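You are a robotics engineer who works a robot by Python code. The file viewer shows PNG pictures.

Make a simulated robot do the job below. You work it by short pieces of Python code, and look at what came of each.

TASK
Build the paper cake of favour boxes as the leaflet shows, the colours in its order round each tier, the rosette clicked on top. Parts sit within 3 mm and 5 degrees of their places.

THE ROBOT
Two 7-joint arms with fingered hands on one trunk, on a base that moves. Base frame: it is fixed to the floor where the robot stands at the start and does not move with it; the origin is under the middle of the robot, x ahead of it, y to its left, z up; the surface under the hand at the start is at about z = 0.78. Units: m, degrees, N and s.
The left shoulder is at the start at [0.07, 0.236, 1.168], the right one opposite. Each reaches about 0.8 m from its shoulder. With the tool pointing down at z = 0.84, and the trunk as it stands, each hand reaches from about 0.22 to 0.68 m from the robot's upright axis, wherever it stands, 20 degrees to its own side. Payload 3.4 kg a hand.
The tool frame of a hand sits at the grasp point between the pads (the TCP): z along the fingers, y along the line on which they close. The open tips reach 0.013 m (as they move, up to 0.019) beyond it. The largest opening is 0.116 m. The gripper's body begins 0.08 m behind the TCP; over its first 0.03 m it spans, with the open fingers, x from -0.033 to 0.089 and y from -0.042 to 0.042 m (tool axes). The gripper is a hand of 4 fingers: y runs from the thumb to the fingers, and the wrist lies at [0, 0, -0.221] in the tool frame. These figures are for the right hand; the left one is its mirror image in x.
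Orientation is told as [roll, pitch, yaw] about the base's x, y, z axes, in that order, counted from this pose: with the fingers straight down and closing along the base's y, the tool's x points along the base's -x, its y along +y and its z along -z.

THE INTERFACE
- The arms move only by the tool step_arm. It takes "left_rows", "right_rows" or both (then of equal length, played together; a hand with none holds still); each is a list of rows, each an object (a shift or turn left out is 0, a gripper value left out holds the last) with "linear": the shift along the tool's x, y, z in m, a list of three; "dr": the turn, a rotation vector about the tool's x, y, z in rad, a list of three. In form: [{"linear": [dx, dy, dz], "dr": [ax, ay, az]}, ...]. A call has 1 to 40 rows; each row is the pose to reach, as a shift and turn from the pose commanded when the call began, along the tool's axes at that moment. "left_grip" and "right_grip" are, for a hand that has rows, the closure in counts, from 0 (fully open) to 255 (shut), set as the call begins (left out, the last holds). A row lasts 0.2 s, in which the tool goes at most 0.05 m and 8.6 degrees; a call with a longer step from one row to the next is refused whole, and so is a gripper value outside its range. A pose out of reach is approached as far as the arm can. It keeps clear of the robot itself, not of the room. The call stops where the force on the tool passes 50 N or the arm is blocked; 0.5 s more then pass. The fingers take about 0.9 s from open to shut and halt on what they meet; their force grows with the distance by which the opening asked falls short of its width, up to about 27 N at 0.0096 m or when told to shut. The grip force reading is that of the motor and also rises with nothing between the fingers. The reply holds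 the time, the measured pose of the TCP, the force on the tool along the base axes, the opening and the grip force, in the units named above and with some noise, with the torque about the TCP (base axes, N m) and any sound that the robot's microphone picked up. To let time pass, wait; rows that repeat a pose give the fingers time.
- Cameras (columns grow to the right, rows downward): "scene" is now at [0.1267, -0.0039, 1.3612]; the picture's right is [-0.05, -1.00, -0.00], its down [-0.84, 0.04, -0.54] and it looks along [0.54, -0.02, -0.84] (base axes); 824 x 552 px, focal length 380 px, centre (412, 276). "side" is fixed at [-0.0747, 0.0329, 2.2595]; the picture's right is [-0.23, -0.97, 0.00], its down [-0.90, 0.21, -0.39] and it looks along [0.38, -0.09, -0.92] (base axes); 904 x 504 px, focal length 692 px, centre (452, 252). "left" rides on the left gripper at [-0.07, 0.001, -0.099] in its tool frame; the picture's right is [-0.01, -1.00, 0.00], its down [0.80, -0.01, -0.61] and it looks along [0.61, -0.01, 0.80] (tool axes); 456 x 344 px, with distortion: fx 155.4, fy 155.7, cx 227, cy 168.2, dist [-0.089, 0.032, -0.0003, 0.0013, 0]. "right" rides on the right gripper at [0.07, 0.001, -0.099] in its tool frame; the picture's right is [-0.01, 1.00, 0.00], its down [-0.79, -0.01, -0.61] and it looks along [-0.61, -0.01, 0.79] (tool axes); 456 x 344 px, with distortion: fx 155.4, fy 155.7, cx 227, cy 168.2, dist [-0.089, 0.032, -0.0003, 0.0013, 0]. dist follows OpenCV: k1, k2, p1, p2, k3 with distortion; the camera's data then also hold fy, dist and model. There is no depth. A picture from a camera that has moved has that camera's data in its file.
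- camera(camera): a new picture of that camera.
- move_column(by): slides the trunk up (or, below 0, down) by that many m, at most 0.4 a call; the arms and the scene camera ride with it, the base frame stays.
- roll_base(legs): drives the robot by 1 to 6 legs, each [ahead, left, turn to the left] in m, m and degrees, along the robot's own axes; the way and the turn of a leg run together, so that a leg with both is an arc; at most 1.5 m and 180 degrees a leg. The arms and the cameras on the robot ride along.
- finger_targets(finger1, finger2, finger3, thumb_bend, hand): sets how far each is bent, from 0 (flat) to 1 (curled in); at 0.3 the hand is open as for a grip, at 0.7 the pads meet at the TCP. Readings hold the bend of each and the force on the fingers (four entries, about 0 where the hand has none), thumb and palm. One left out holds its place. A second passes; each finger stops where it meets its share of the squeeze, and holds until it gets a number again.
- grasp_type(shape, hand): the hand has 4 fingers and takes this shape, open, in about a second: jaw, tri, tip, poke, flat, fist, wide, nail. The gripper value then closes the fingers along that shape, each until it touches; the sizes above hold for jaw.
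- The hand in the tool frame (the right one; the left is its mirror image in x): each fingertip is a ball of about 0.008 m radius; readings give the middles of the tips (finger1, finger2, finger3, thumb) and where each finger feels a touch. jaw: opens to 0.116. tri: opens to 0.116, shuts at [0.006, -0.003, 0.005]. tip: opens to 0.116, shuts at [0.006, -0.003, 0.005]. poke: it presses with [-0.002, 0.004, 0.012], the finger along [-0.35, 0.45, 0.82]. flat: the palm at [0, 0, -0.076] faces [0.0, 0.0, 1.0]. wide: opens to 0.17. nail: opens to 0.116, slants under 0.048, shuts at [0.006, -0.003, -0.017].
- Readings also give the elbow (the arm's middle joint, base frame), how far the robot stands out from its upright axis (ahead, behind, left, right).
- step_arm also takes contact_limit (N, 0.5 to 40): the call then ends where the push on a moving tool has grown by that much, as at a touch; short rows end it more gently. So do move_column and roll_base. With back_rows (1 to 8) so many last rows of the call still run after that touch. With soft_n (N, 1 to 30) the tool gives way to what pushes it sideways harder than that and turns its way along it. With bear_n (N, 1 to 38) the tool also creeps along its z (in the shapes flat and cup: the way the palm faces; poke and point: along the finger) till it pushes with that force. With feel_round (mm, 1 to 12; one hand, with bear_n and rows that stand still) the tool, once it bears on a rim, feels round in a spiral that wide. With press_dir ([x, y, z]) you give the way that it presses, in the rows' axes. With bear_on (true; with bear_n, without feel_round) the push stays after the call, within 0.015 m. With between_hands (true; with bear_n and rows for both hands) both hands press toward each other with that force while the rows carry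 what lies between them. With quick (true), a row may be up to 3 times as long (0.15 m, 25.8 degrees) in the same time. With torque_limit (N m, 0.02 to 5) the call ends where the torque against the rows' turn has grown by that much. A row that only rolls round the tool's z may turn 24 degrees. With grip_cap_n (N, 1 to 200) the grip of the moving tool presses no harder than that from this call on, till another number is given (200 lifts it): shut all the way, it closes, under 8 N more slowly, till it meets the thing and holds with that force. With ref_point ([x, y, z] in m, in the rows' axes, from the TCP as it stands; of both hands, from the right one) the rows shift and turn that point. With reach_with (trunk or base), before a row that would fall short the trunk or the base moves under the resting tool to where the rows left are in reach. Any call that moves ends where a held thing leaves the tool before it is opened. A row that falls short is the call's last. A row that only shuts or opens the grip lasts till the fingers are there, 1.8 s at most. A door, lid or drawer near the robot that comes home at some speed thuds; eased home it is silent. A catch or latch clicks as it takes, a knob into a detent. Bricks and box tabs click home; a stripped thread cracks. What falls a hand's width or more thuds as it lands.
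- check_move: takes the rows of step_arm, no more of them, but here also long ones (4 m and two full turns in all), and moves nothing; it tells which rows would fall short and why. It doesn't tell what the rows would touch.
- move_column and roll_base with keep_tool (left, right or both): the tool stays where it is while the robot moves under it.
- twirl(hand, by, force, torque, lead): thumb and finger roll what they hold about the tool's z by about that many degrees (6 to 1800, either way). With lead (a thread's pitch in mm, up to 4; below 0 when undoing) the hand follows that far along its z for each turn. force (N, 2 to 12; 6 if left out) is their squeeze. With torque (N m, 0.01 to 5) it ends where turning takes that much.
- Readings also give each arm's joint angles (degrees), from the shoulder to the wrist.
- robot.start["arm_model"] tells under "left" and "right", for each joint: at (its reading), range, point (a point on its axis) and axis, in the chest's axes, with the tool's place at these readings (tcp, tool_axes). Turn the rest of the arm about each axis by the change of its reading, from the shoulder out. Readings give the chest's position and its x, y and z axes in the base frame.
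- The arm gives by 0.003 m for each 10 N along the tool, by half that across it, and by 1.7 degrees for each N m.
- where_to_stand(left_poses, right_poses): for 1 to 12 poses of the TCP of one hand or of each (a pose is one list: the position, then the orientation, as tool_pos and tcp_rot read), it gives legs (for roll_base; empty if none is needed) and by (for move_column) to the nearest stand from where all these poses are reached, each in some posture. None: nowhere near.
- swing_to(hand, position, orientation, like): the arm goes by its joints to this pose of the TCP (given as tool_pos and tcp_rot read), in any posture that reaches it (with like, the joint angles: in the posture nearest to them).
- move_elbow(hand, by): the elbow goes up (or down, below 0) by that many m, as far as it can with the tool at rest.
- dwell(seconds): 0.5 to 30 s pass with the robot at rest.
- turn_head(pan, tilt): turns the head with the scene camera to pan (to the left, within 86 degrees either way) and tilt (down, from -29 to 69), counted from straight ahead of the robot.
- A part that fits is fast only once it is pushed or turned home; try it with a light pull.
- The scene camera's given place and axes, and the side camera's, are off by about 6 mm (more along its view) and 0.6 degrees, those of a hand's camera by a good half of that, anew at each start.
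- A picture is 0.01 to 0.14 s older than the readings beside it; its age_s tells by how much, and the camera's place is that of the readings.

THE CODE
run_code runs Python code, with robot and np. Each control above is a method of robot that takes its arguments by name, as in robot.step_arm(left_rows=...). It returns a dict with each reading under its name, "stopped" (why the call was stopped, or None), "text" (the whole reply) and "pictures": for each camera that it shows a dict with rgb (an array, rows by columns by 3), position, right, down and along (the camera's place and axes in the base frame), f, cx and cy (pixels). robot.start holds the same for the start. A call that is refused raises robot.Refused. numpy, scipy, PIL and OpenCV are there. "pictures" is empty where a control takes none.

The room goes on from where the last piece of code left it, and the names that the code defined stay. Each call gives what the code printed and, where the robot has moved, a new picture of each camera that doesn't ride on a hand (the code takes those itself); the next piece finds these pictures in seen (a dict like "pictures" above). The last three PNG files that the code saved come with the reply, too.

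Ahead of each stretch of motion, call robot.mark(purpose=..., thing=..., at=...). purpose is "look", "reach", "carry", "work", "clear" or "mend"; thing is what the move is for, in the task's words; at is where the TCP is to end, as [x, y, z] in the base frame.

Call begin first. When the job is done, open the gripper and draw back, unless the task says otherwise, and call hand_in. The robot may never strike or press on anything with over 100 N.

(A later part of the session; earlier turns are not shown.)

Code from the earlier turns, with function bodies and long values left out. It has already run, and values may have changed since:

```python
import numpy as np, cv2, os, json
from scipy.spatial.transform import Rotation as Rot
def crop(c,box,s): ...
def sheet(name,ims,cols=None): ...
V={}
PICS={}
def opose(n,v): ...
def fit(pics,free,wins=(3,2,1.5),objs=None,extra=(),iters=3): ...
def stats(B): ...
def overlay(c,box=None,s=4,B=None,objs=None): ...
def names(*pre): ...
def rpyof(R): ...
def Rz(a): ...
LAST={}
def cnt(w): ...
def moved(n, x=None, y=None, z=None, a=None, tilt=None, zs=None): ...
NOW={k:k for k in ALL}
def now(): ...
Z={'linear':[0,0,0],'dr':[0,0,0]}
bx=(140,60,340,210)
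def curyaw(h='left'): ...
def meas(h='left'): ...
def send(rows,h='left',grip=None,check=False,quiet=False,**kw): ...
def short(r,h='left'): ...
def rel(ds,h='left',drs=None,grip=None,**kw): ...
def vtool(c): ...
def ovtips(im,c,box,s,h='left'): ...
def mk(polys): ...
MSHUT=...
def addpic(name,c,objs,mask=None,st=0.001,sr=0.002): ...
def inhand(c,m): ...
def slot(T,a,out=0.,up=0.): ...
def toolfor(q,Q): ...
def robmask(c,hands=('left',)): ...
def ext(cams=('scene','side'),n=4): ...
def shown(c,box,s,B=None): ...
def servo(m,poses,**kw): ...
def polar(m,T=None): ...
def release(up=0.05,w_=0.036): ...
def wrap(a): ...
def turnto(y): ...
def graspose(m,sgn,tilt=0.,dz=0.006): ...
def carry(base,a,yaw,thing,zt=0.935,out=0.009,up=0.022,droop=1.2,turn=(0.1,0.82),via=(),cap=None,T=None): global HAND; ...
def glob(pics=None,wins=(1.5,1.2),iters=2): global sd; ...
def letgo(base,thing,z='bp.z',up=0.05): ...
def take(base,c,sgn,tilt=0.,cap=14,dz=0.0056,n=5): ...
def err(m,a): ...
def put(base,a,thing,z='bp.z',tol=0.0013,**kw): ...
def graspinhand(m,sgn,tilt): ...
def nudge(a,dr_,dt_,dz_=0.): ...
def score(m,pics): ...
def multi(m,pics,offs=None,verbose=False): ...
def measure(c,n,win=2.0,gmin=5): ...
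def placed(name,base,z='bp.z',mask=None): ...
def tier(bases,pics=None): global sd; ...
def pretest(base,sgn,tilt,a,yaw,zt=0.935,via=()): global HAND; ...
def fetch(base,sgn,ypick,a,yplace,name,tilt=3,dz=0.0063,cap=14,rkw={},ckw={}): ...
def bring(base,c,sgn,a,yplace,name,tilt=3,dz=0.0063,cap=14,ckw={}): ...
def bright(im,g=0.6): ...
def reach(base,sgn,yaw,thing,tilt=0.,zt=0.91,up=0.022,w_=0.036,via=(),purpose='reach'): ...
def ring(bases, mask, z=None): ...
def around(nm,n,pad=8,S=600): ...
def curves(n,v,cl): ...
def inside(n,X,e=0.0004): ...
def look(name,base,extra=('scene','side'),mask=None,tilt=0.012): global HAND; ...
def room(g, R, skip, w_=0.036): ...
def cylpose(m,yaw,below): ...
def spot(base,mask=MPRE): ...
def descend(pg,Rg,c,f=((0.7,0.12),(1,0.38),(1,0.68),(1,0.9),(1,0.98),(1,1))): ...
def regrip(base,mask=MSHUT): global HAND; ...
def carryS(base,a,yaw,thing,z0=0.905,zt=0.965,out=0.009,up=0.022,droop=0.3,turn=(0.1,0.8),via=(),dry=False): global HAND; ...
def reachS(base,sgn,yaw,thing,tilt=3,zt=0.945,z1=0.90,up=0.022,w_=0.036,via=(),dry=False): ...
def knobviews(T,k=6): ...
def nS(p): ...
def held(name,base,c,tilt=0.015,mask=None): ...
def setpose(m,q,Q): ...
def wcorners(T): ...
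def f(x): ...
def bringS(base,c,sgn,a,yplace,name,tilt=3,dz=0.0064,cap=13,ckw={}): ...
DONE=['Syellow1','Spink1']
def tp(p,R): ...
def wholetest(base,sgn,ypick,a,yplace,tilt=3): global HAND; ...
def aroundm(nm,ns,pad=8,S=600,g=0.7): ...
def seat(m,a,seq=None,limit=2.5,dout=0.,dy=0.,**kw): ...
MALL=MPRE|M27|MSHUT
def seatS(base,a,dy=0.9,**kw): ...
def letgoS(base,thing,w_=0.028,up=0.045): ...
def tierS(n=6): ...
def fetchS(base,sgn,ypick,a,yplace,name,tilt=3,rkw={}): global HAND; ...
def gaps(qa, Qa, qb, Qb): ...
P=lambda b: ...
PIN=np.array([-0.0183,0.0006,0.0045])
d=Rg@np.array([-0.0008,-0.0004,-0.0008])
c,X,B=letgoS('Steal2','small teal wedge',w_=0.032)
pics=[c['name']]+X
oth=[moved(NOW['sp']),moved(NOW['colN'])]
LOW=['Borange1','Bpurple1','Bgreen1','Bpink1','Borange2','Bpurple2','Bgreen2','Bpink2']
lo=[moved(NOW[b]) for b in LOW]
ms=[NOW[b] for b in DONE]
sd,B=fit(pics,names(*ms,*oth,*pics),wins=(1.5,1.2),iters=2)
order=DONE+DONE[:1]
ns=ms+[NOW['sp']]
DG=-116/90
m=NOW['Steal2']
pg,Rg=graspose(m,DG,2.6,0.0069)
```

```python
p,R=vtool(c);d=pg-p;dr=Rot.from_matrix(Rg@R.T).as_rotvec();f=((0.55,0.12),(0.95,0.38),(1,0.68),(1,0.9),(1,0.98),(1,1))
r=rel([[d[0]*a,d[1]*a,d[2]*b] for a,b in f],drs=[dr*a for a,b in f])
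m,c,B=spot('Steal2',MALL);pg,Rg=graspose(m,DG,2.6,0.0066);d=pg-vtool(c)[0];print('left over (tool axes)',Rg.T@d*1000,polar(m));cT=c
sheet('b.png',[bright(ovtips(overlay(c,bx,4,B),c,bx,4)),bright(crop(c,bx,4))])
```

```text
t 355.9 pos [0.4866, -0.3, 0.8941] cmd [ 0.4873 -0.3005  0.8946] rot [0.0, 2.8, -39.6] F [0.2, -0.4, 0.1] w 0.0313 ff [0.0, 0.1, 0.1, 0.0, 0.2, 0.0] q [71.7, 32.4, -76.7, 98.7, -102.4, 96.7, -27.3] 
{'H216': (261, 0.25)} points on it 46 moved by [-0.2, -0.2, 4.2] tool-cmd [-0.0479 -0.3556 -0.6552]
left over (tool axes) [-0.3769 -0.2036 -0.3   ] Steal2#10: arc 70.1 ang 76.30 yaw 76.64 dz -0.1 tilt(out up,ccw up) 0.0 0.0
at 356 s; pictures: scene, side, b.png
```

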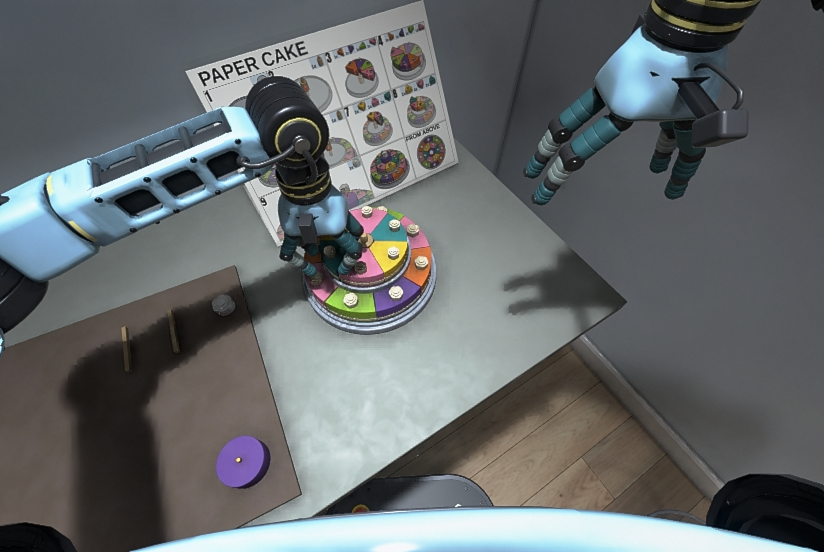

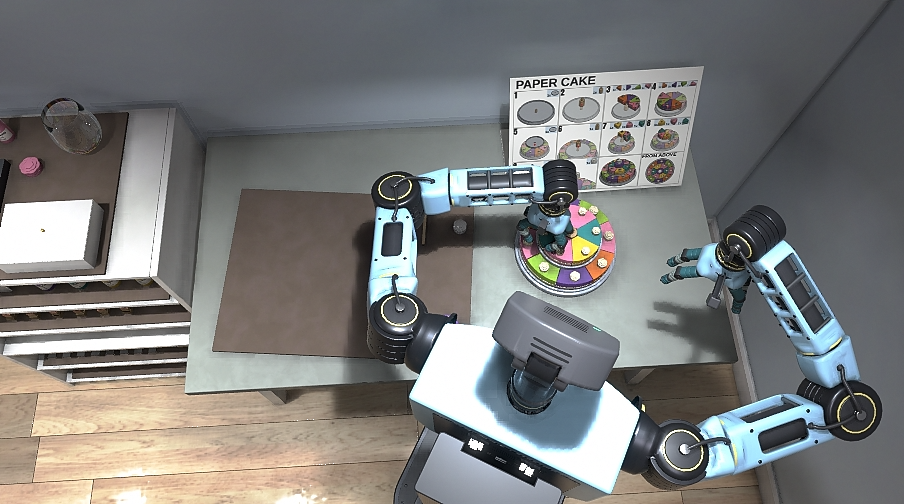

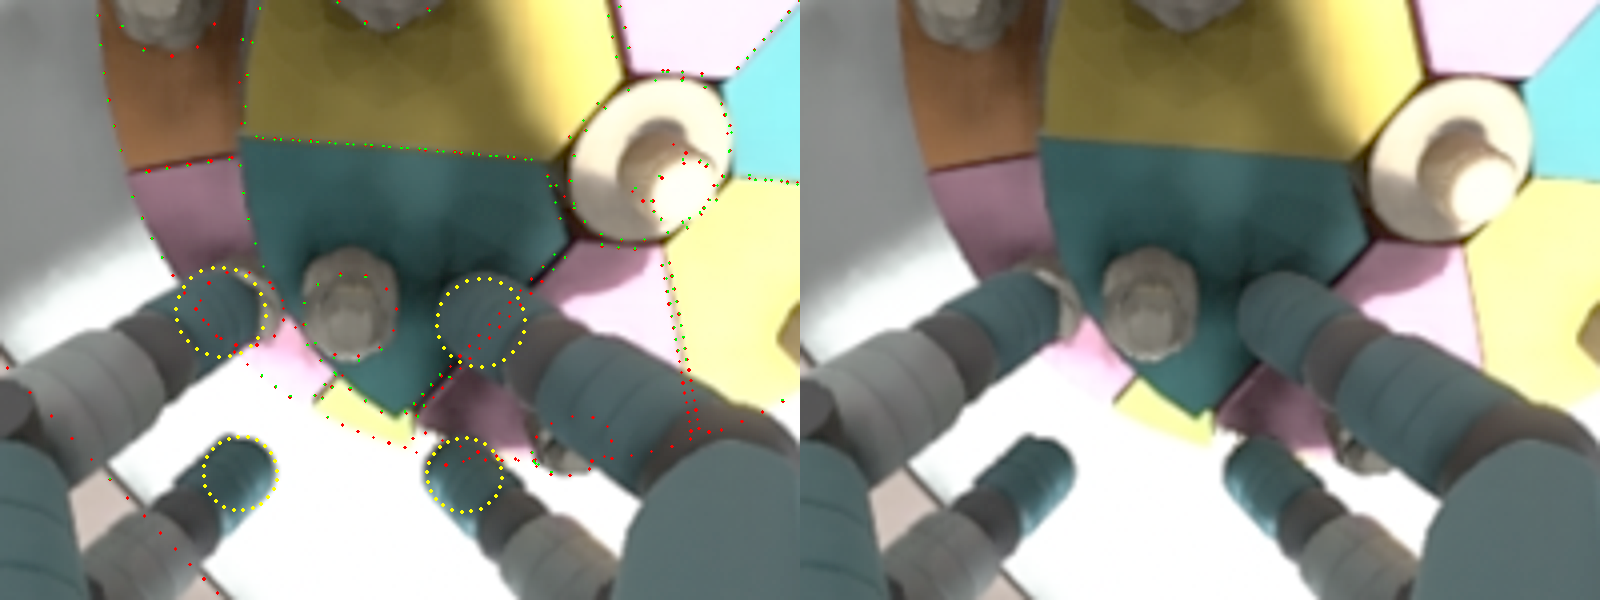

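```python
r=send([Z]*5,grip=255,grip_cap_n=9);print(LAST['touch'],LAST['left_finger_force'])
c,X,B=ring(DONE,MSHUT);print(stats(B));HAND=inhand(c,NOW['Steal2']);print(HAND[0],rpyof(HAND[1]))
overlay(c,(150,0,400,170),7,B).save('a.png')
```

```text
t 358.1 pos [0.4867, -0.3001, 0.8942] cmd [ 0.4873 -0.3005  0.8946] rot [0.1, 2.8, -39.5] F [0.3, -0.6, -0.6] w 0.0109 ff [8.1, 0.0, 0.0, 0.0, 8.1, 0.0] q [71.8, 32.4, -76.6, 98.7, -102.4, 96.7, -27.3] 
[[-0.0204, 0.0081, 0.0047], None, None, [-0.0187, -0.0092, 0.005]] 9.0
   Syellow1#15: arc 68.2 ang 17.35 yaw 15.59 dz -0.1 tilt(out up,ccw up) 0.0 0.0
   Spink1#14: arc 68.0 ang -43.03 yaw -42.41 dz -0.1 tilt(out up,ccw up) 0.0 0.0
   Steal1#13: arc 66.9 ang -103.45 yaw -102.90 dz -0.1 tilt(out up,ccw up) 0.0 0.0
   Syellow2#11: arc 68.7 ang -163.26 yaw -162.99 dz -0.1 tilt(out up,ccw up) 0.0 0.0
   Spink2#9: arc 69.1 ang 136.46 yaw 135.85 dz -0.1 tilt(out up,ccw up) 0.0 0.0
   Steal2#11: arc 69.1 ang 77.15 yaw 73.51 dz -0.1 tilt(out up,ccw up) 0.0 0.0
{'H217': (274, 0.25), 'X218sc': (447, 0.21), 'X219si': (383, 0.18)}
[-0.0206 -0.0009  0.05  ] [   2.606     1.1124 -113.1126]
at 358 s; pictures: scene, side, a.png
```

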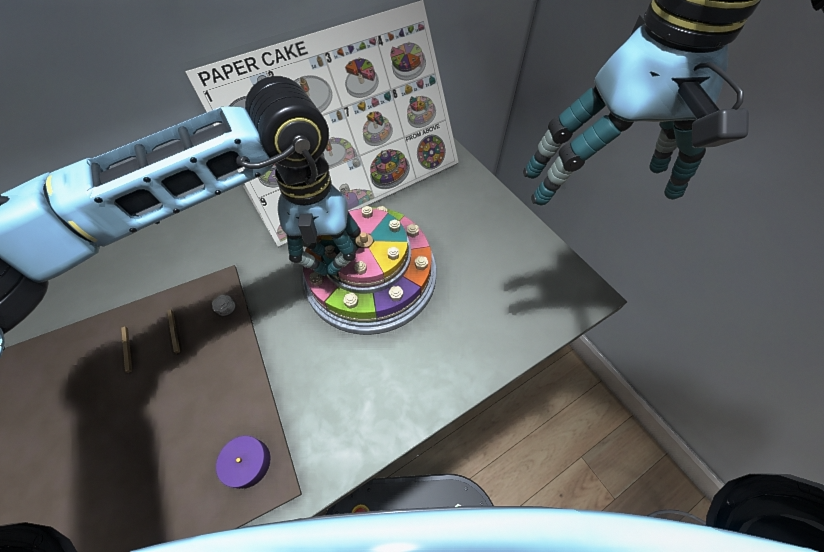

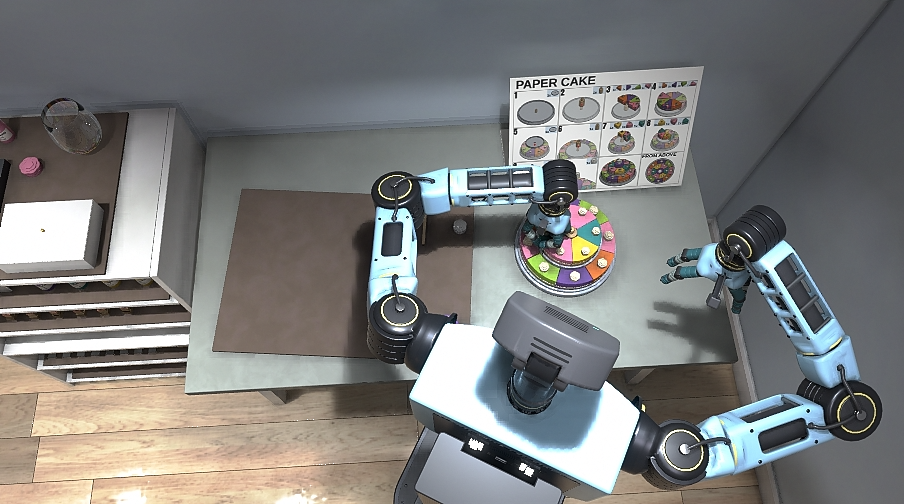

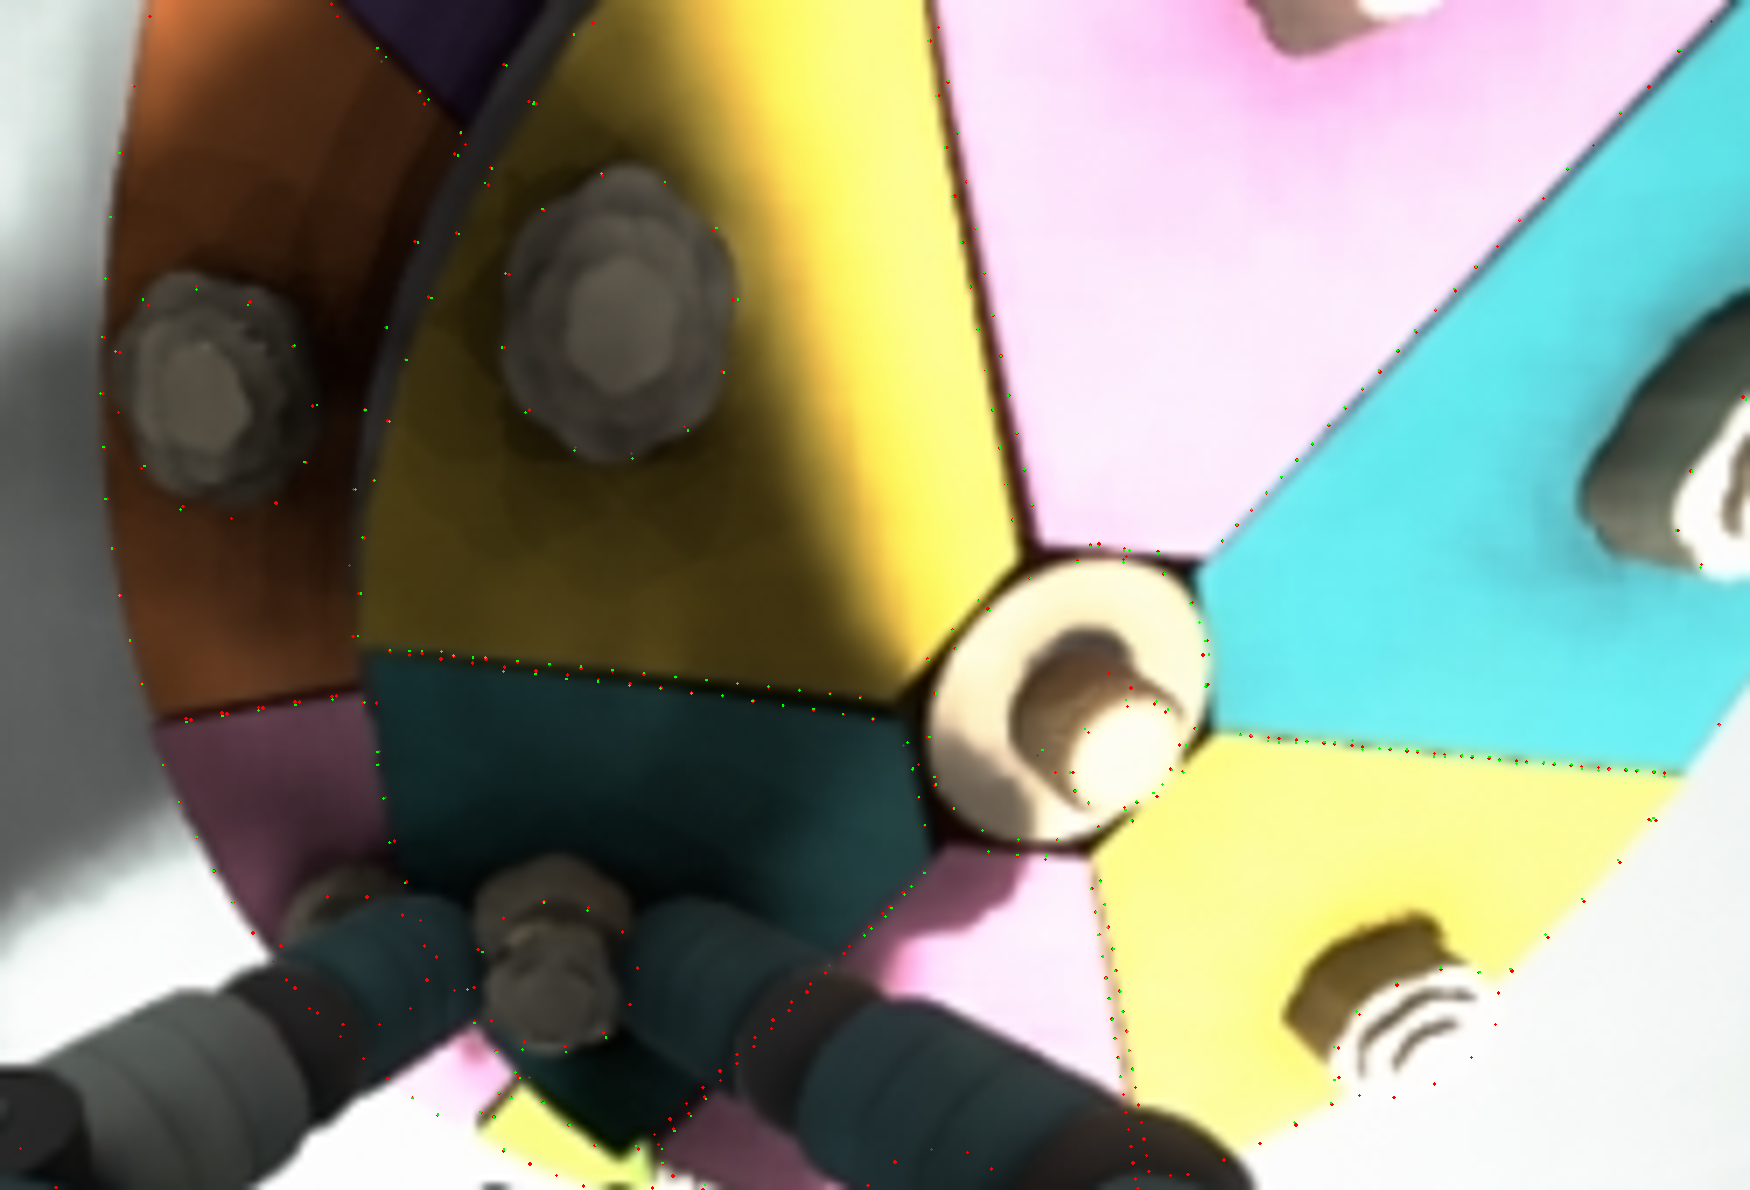

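```python
def arcpose(m,ang,yaw,arc):
    q=opose(m,V)[0];pl=NOW['sp'];r_=arc-(V['S.R']-V['S.rk'])
    return np.array([V[pl+'.x']+r_*np.cos(np.radians(ang)),V[pl+'.y']+r_*np.sin(np.radians(ang)),q[2]]),Rz(yaw)
m=NOW['Steal2']
r=servo(m,[arcpose(m,a,y,0.0688) for a,y in [(77.7,75.2),(78.6,77.4),(79.6,79.2),(80.6,80.6),(81.4,81.6),(81.8,82.1)]],contact_limit=3)
def presetturn(da):
    for b in DONE:
        m=NOW[b];pl=NOW['sp'];c0=np.array([V[pl+'.x'],V[pl+'.y'],0]);q=opose(m,V)[0];q2=c0+Rz(da)@(q-c0);moved(m,q2[0],q2[1],a=V[m+'.a']+np.radians(da))
presetturn(3.0);p,R=meas();q=p+R@HAND[0];Q=R@HAND[1];moved(NOW['Steal2'],q[0],q[1],a=np.arctan2(Q[1,0],Q[0,0]))
c,X,B=ring(DONE,MSHUT);print(stats(B));HAND=inhand(c,NOW['Steal2']);print(HAND[0],rpyof(HAND[1]))
for a_,b_2 in zip(order,order[1:]): print(a_,b_2,gaps(*P(a_),*P(b_2)))
overlay(c,(150,0,400,170),7,B).save('a.png')
ns=[NOW[b] for b in DONE]+[NOW['sp']];sheet('b.png',[aroundm(X[0],ns,25,950),aroundm(X[1],ns,25,950)])
```

```text
t 359.7 pos [0.4809, -0.3016, 0.8948] cmd [ 0.4811 -0.3021  0.8946] rot [0.1, 2.7, -30.7] F [0.0, 0.7, 1.0] w 0.0108 ff [8.3, 0.0, 0.0, 0.1, 8.0, 0.0] q [71.2, 32.1, -76.1, 99.5, -102.7, 96.9, -17.6] 
   Syellow1#17: arc 68.0 ang 19.57 yaw 17.89 dz -0.1 tilt(out up,ccw up) 0.0 0.0
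   Spink1#16: arc 68.0 ang -41.04 yaw -40.30 dz -0.1 tilt(out up,ccw up) 0.0 0.0
   Steal1#15: arc 66.9 ang -101.44 yaw -100.57 dz -0.1 tilt(out up,ccw up) 0.0 0.0
   Syellow2#13: arc 68.9 ang -161.05 yaw -160.37 dz -0.1 tilt(out up,ccw up) 0.0 0.0
   Spink2#11: arc 69.4 ang 140.17 yaw 140.63 dz -0.1 tilt(out up,ccw up) 0.0 0.0
   Steal2#14: arc 69.2 ang 81.43 yaw 81.63 dz -0.1 tilt(out up,ccw up) 0.0 0.0
{'H220': (262, 0.22), 'X221sc': (429, 0.22), 'X222si': (372, 0.18)}
[-0.0204 -0.0008  0.0507] [   2.5232    1.1449 -112.5189]
Syellow1 Spink1 [0.3, 2.0]
Spink1 Steal1 [0.3, 0.1]
Steal1 Syellow2 [-0.1, 0.2]
Syellow2 Spink2 [0.2, 1.1]
Spink2 Steal2 [0.3, 1.3]
Steal2 Syellow1 [4.0, 0.7]
at 360 s; pictures: scene, side, a.png, b.png
```

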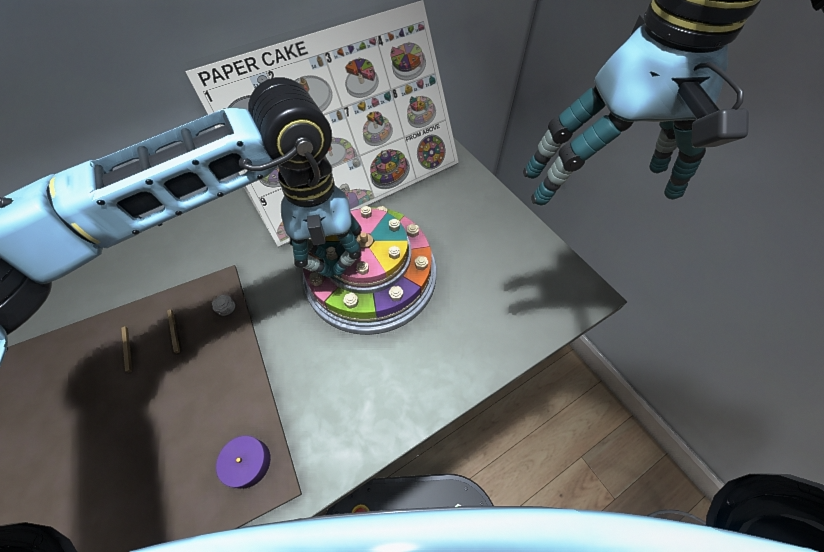

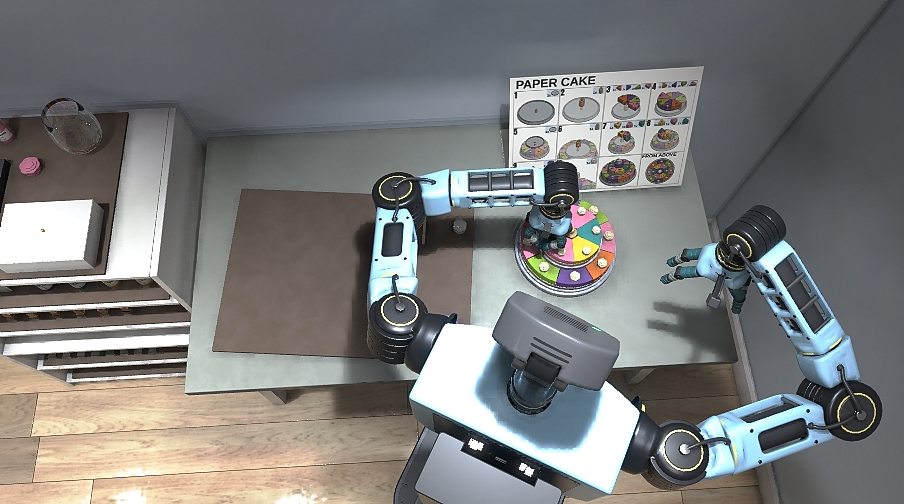

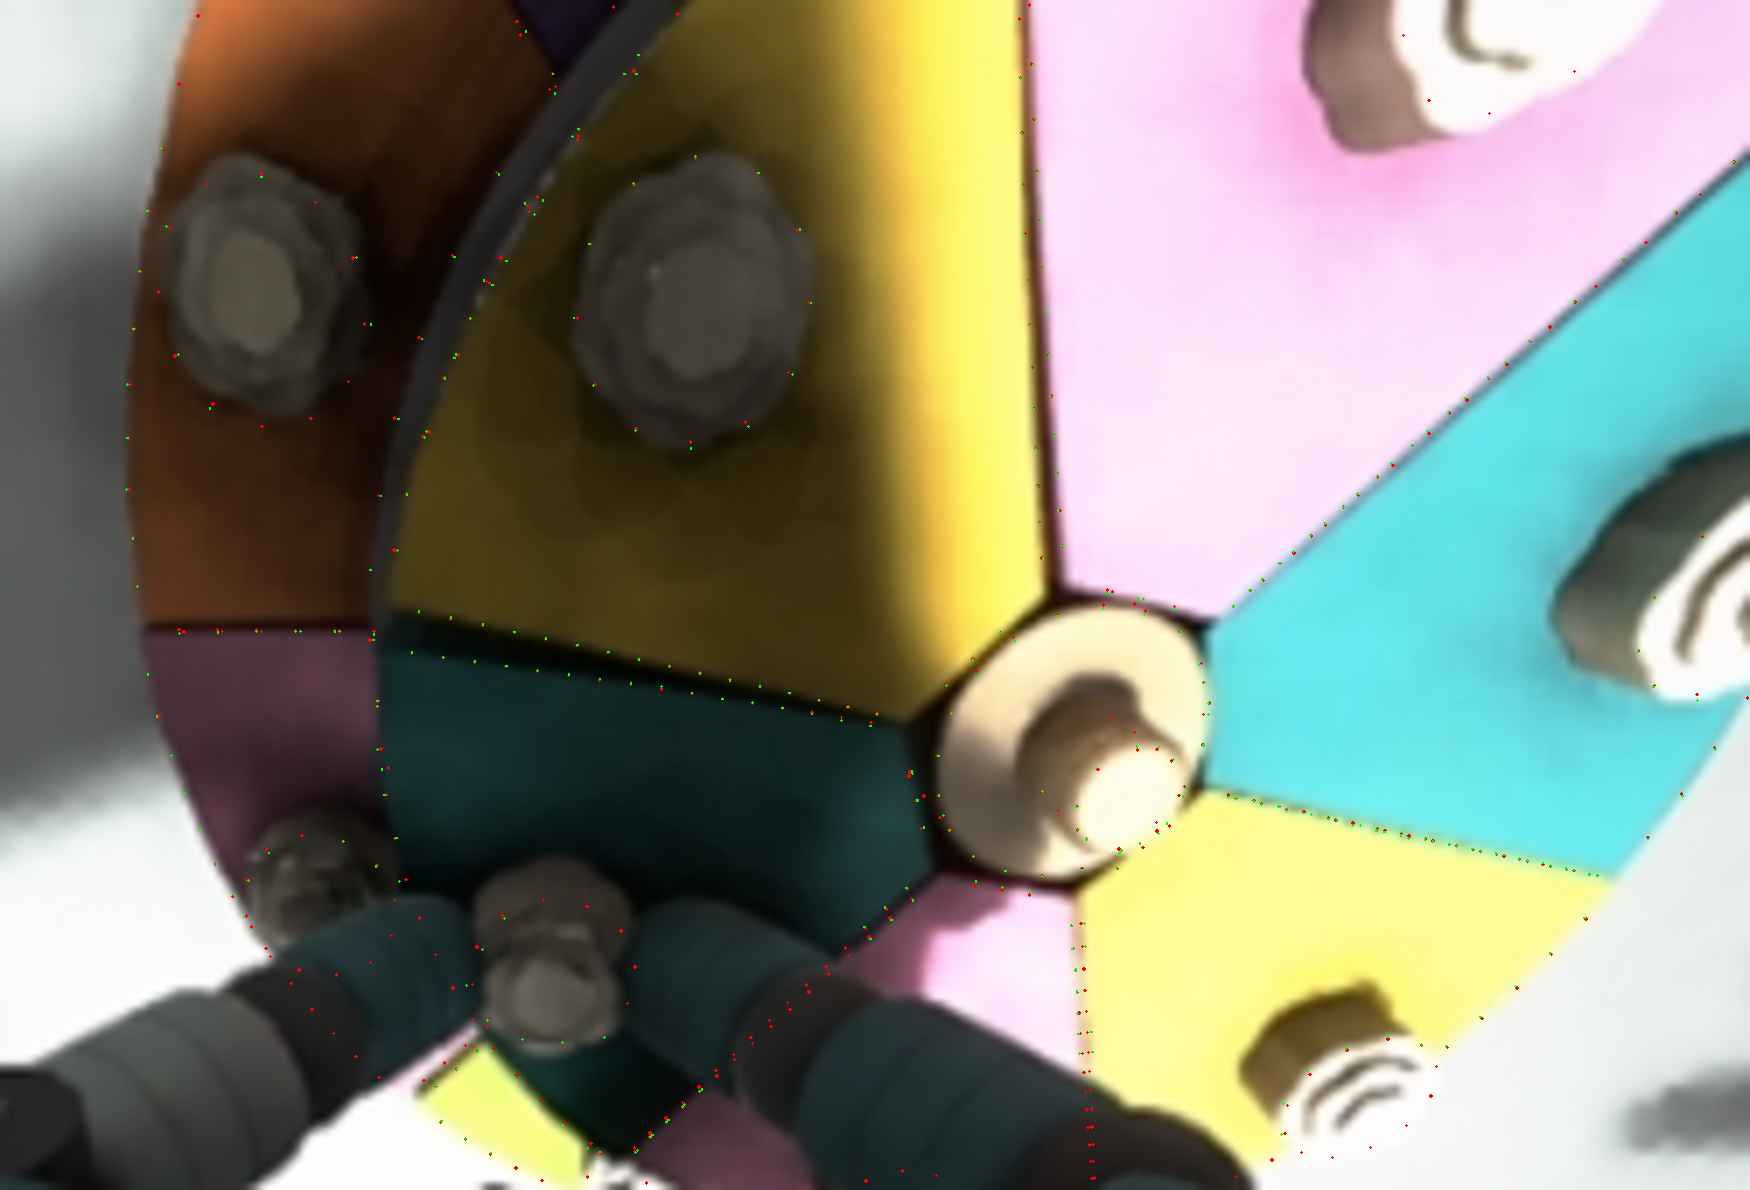

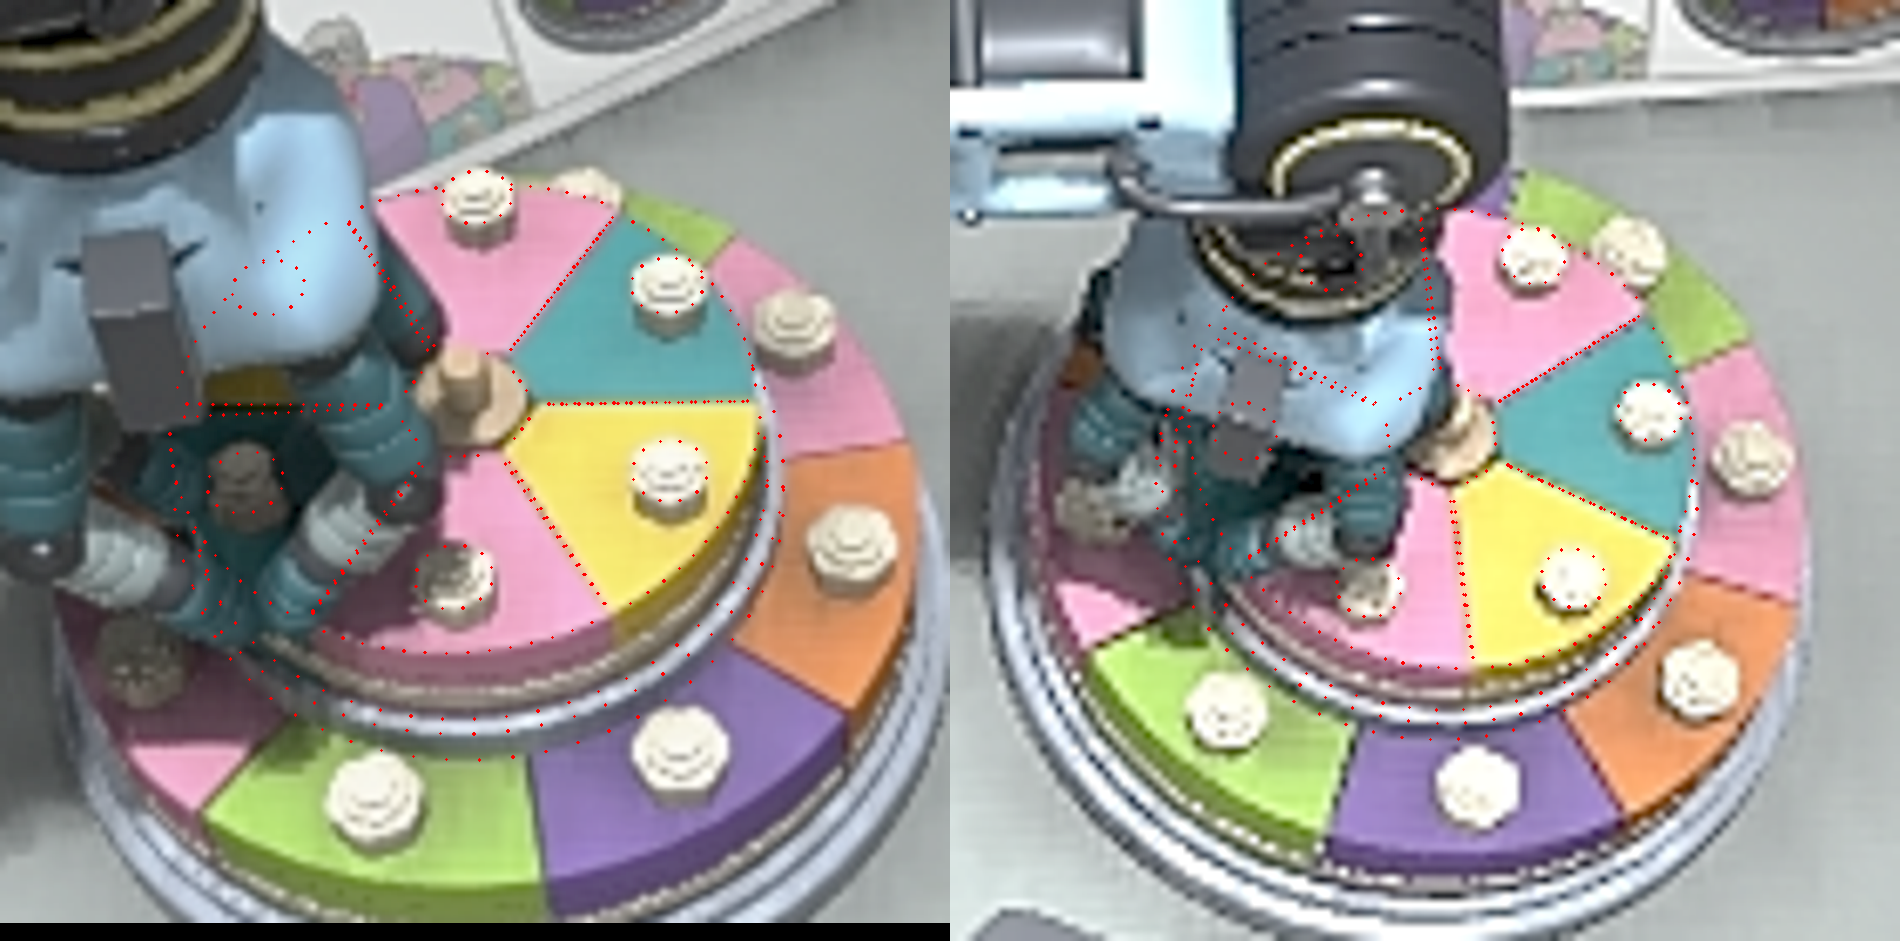

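```python
m=NOW['Steal2']
r=servo(m,[arcpose(m,a,y,0.0688) for a,y in [(82.1,82.3),(82.8,83.0),(83.3,83.5)]],contact_limit=3)
presetturn(1.8)
c,X,B=ring(DONE,MSHUT);print(stats(B));HAND=inhand(c,NOW['Steal2']);print(HAND[0],rpyof(HAND[1]))
for a_,b_2 in zip(order,order[1:]): print(a_,b_2,gaps(*P(a_),*P(b_2)))
overlay(c,(150,0,400,170),7,B).save('a.png')
```

```text
t 360.6 pos [0.4791, -0.3028, 0.8948] cmd [ 0.479  -0.3028  0.8946] rot [0.1, 2.8, -29.2] F [0.6, -0.8, -0.3] w 0.0108 ff [8.3, 0.1, 0.0, 0.0, 7.9, 0.1] q [71.1, 31.9, -76.0, 99.6, -102.7, 97.0, -15.8] 
   Syellow1#19: arc 67.8 ang 20.92 yaw 19.30 dz -0.1 tilt(out up,ccw up) 0.0 0.0
   Spink1#18: arc 67.9 ang -39.88 yaw -38.97 dz -0.1 tilt(out up,ccw up) 0.0 0.0
   Steal1#17: arc 67.0 ang -100.17 yaw -99.04 dz -0.1 tilt(out up,ccw up) 0.0 0.0
   Syellow2#15: arc 69.1 ang -159.60 yaw -158.87 dz -0.1 tilt(out up,ccw up) 0.0 0.0
   Spink2#13: arc 69.1 ang 142.31 yaw 140.58 dz -0.1 tilt(out up,ccw up) 0.0 0.0
   Steal2#16: arc 69.1 ang 83.08 yaw 83.25 dz -0.1 tilt(out up,ccw up) 0.0 0.0
{'H223': (258, 0.29), 'X224sc': (424, 0.21), 'X225si': (370, 0.19)}
[-0.0204 -0.0008  0.0505] [   2.4552    1.2494 -112.6112]
Syellow1 Spink1 [0.3, 1.9]
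Spink1 Steal1 [0.1, 0.1]
Steal1 Syellow2 [-0.1, 0.1]
Syellow2 Spink2 [0.1, -0.4]
Spink2 Steal2 [-0.1, 2.4]
Steal2 Syellow1 [4.1, 0.6]
at 361 s; pictures: scene, side, a.png
```

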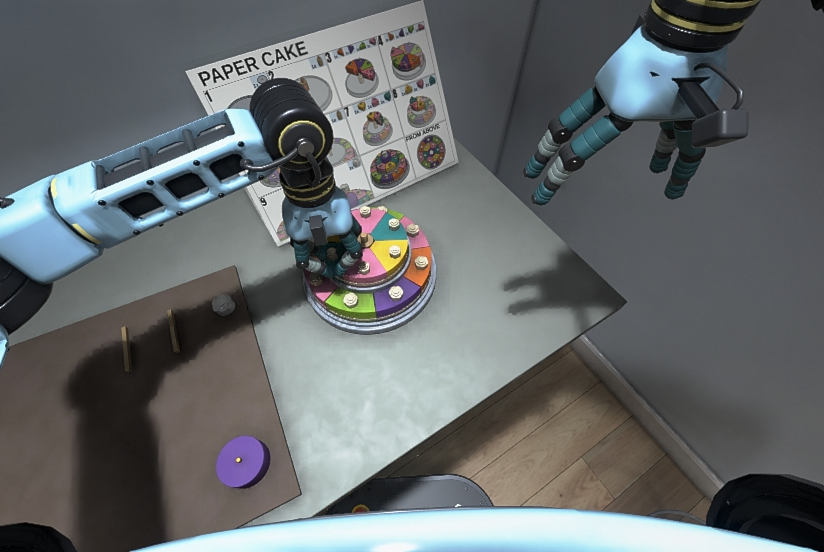

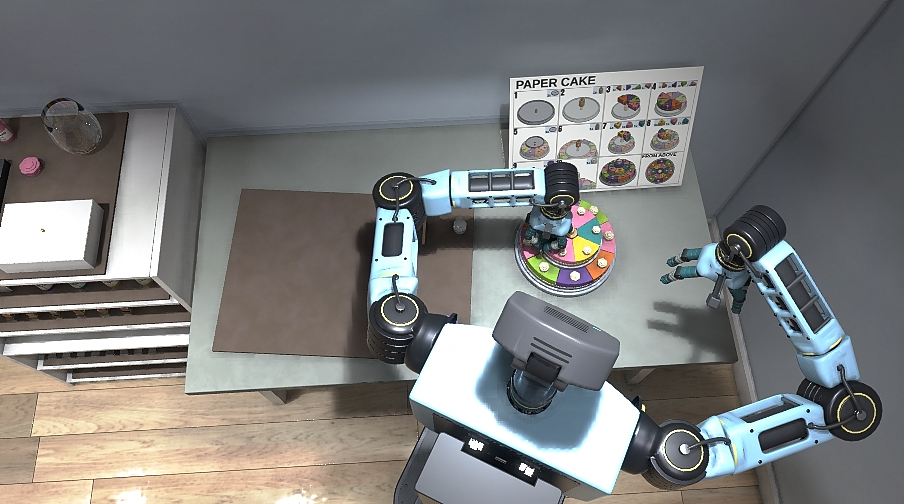

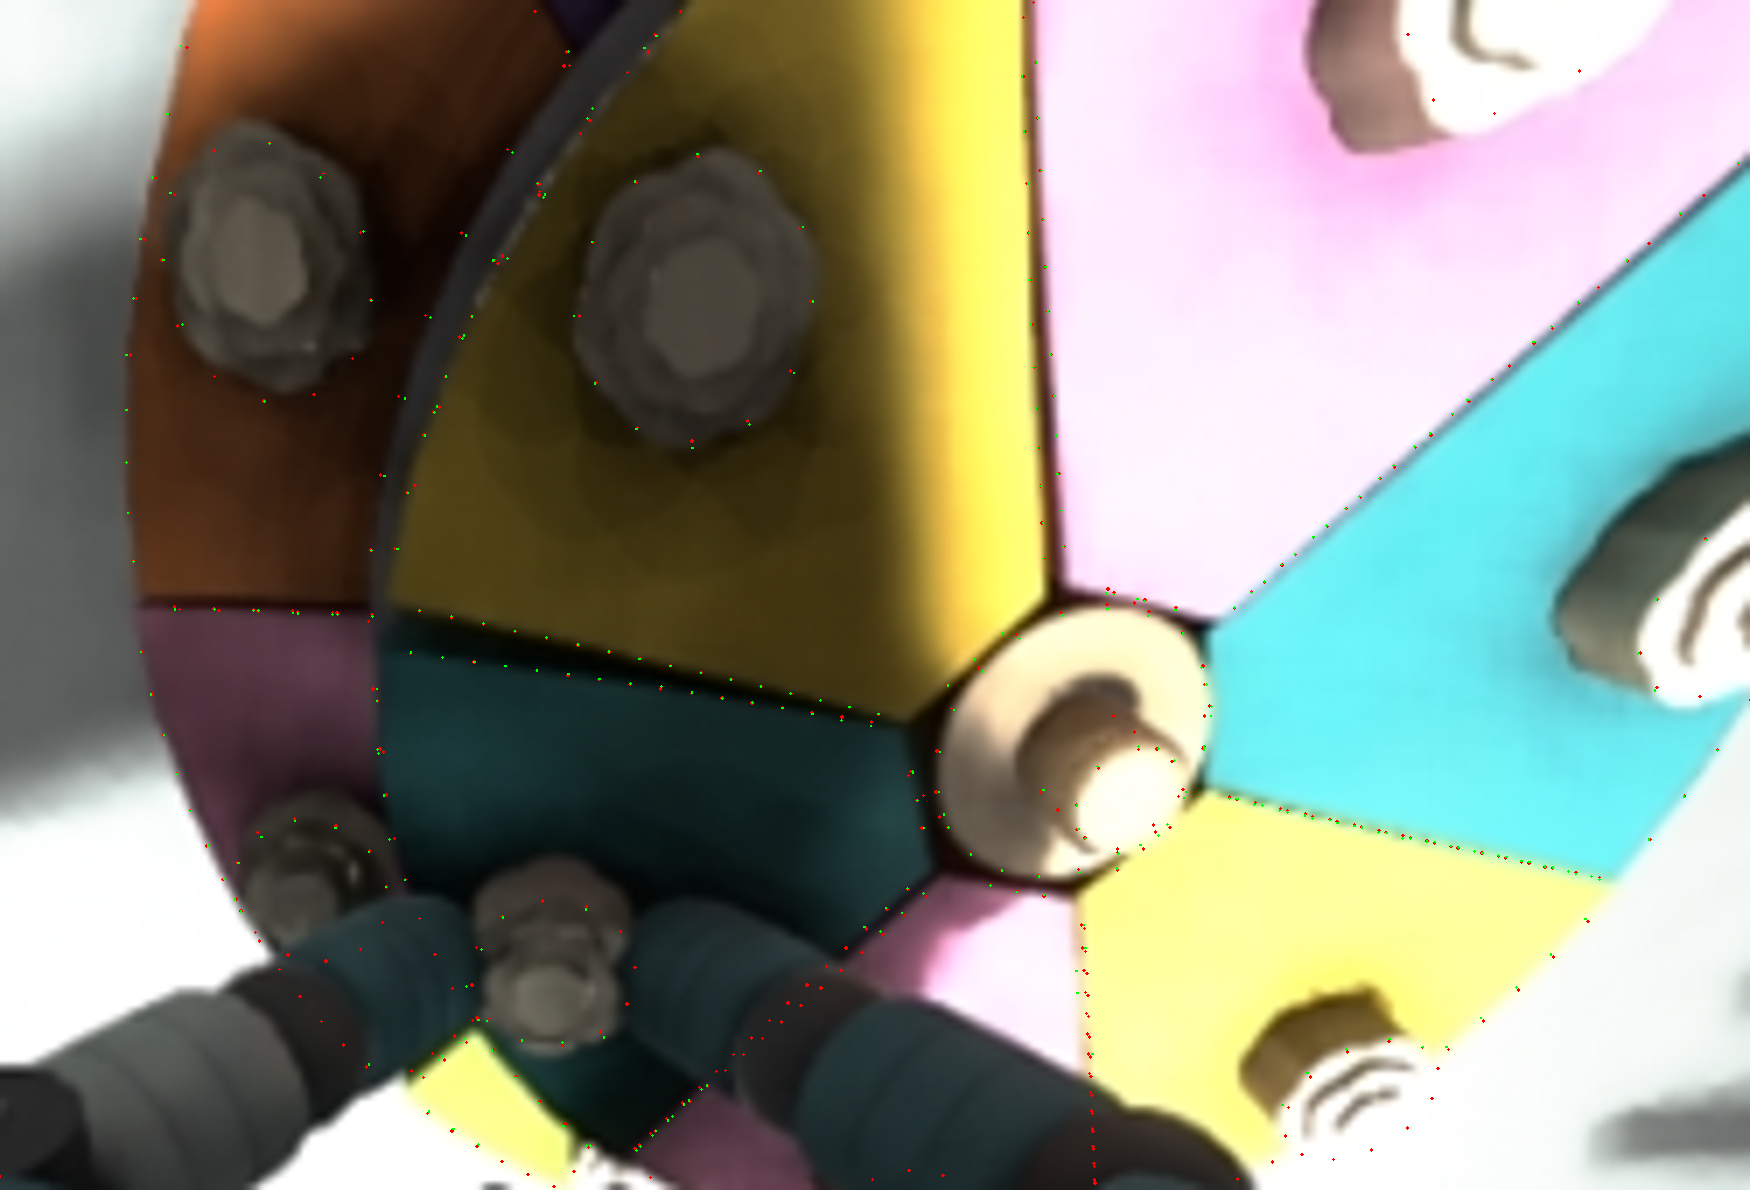

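```python
c,X,B=letgoS('Steal2','small teal wedge',w_=0.029)
for a_,b_2 in zip(order,order[1:]): print(a_,b_2,gaps(*P(a_),*P(b_2)))
```

```text
t 363.3 pos [0.4783, -0.3023, 0.9386] cmd [ 0.479  -0.3028  0.9396] rot [0.1, 2.8, -29.2] F [-0.4, 0.9, -0.6] w 0.0298 ff [0.1, 0.1, 0.0, 0.1, 0.0, 0.0] q [75.1, 31.7, -73.1, 100.5, -98.5, 101.7, -14.6] 
   Syellow1#20: arc 67.9 ang 21.47 yaw 19.83 dz -0.1 tilt(out up,ccw up) 0.0 0.0
   Spink1#19: arc 68.0 ang -39.64 yaw -38.50 dz -0.1 tilt(out up,ccw up) 0.0 0.0
   Steal1#18: arc 67.1 ang -99.78 yaw -98.60 dz -0.1 tilt(out up,ccw up) 0.0 0.0
   Syellow2#16: arc 69.0 ang -159.33 yaw -158.34 dz -0.1 tilt(out up,ccw up) 0.0 0.0
   Spink2#14: arc 69.7 ang 142.19 yaw 142.07 dz -0.1 tilt(out up,ccw up) 0.0 0.0
   Steal2#18: arc 69.4 ang 83.20 yaw 82.80 dz -0.1 tilt(out up,ccw up) 0.0 0.0
{'H226': (326, 0.23), 'X227sc': (504, 0.22), 'X228si': (382, 0.22)}
Syellow1 Spink1 [0.7, 2.2]
Spink1 Steal1 [0.1, 0.1]
Steal1 Syellow2 [-0.0, 0.3]
Syellow2 Spink2 [0.3, 0.8]
Spink2 Steal2 [0.8, 1.5]
Steal2 Syellow1 [3.6, 1.0]
at 363 s; pictures: scene, side, a.png
```

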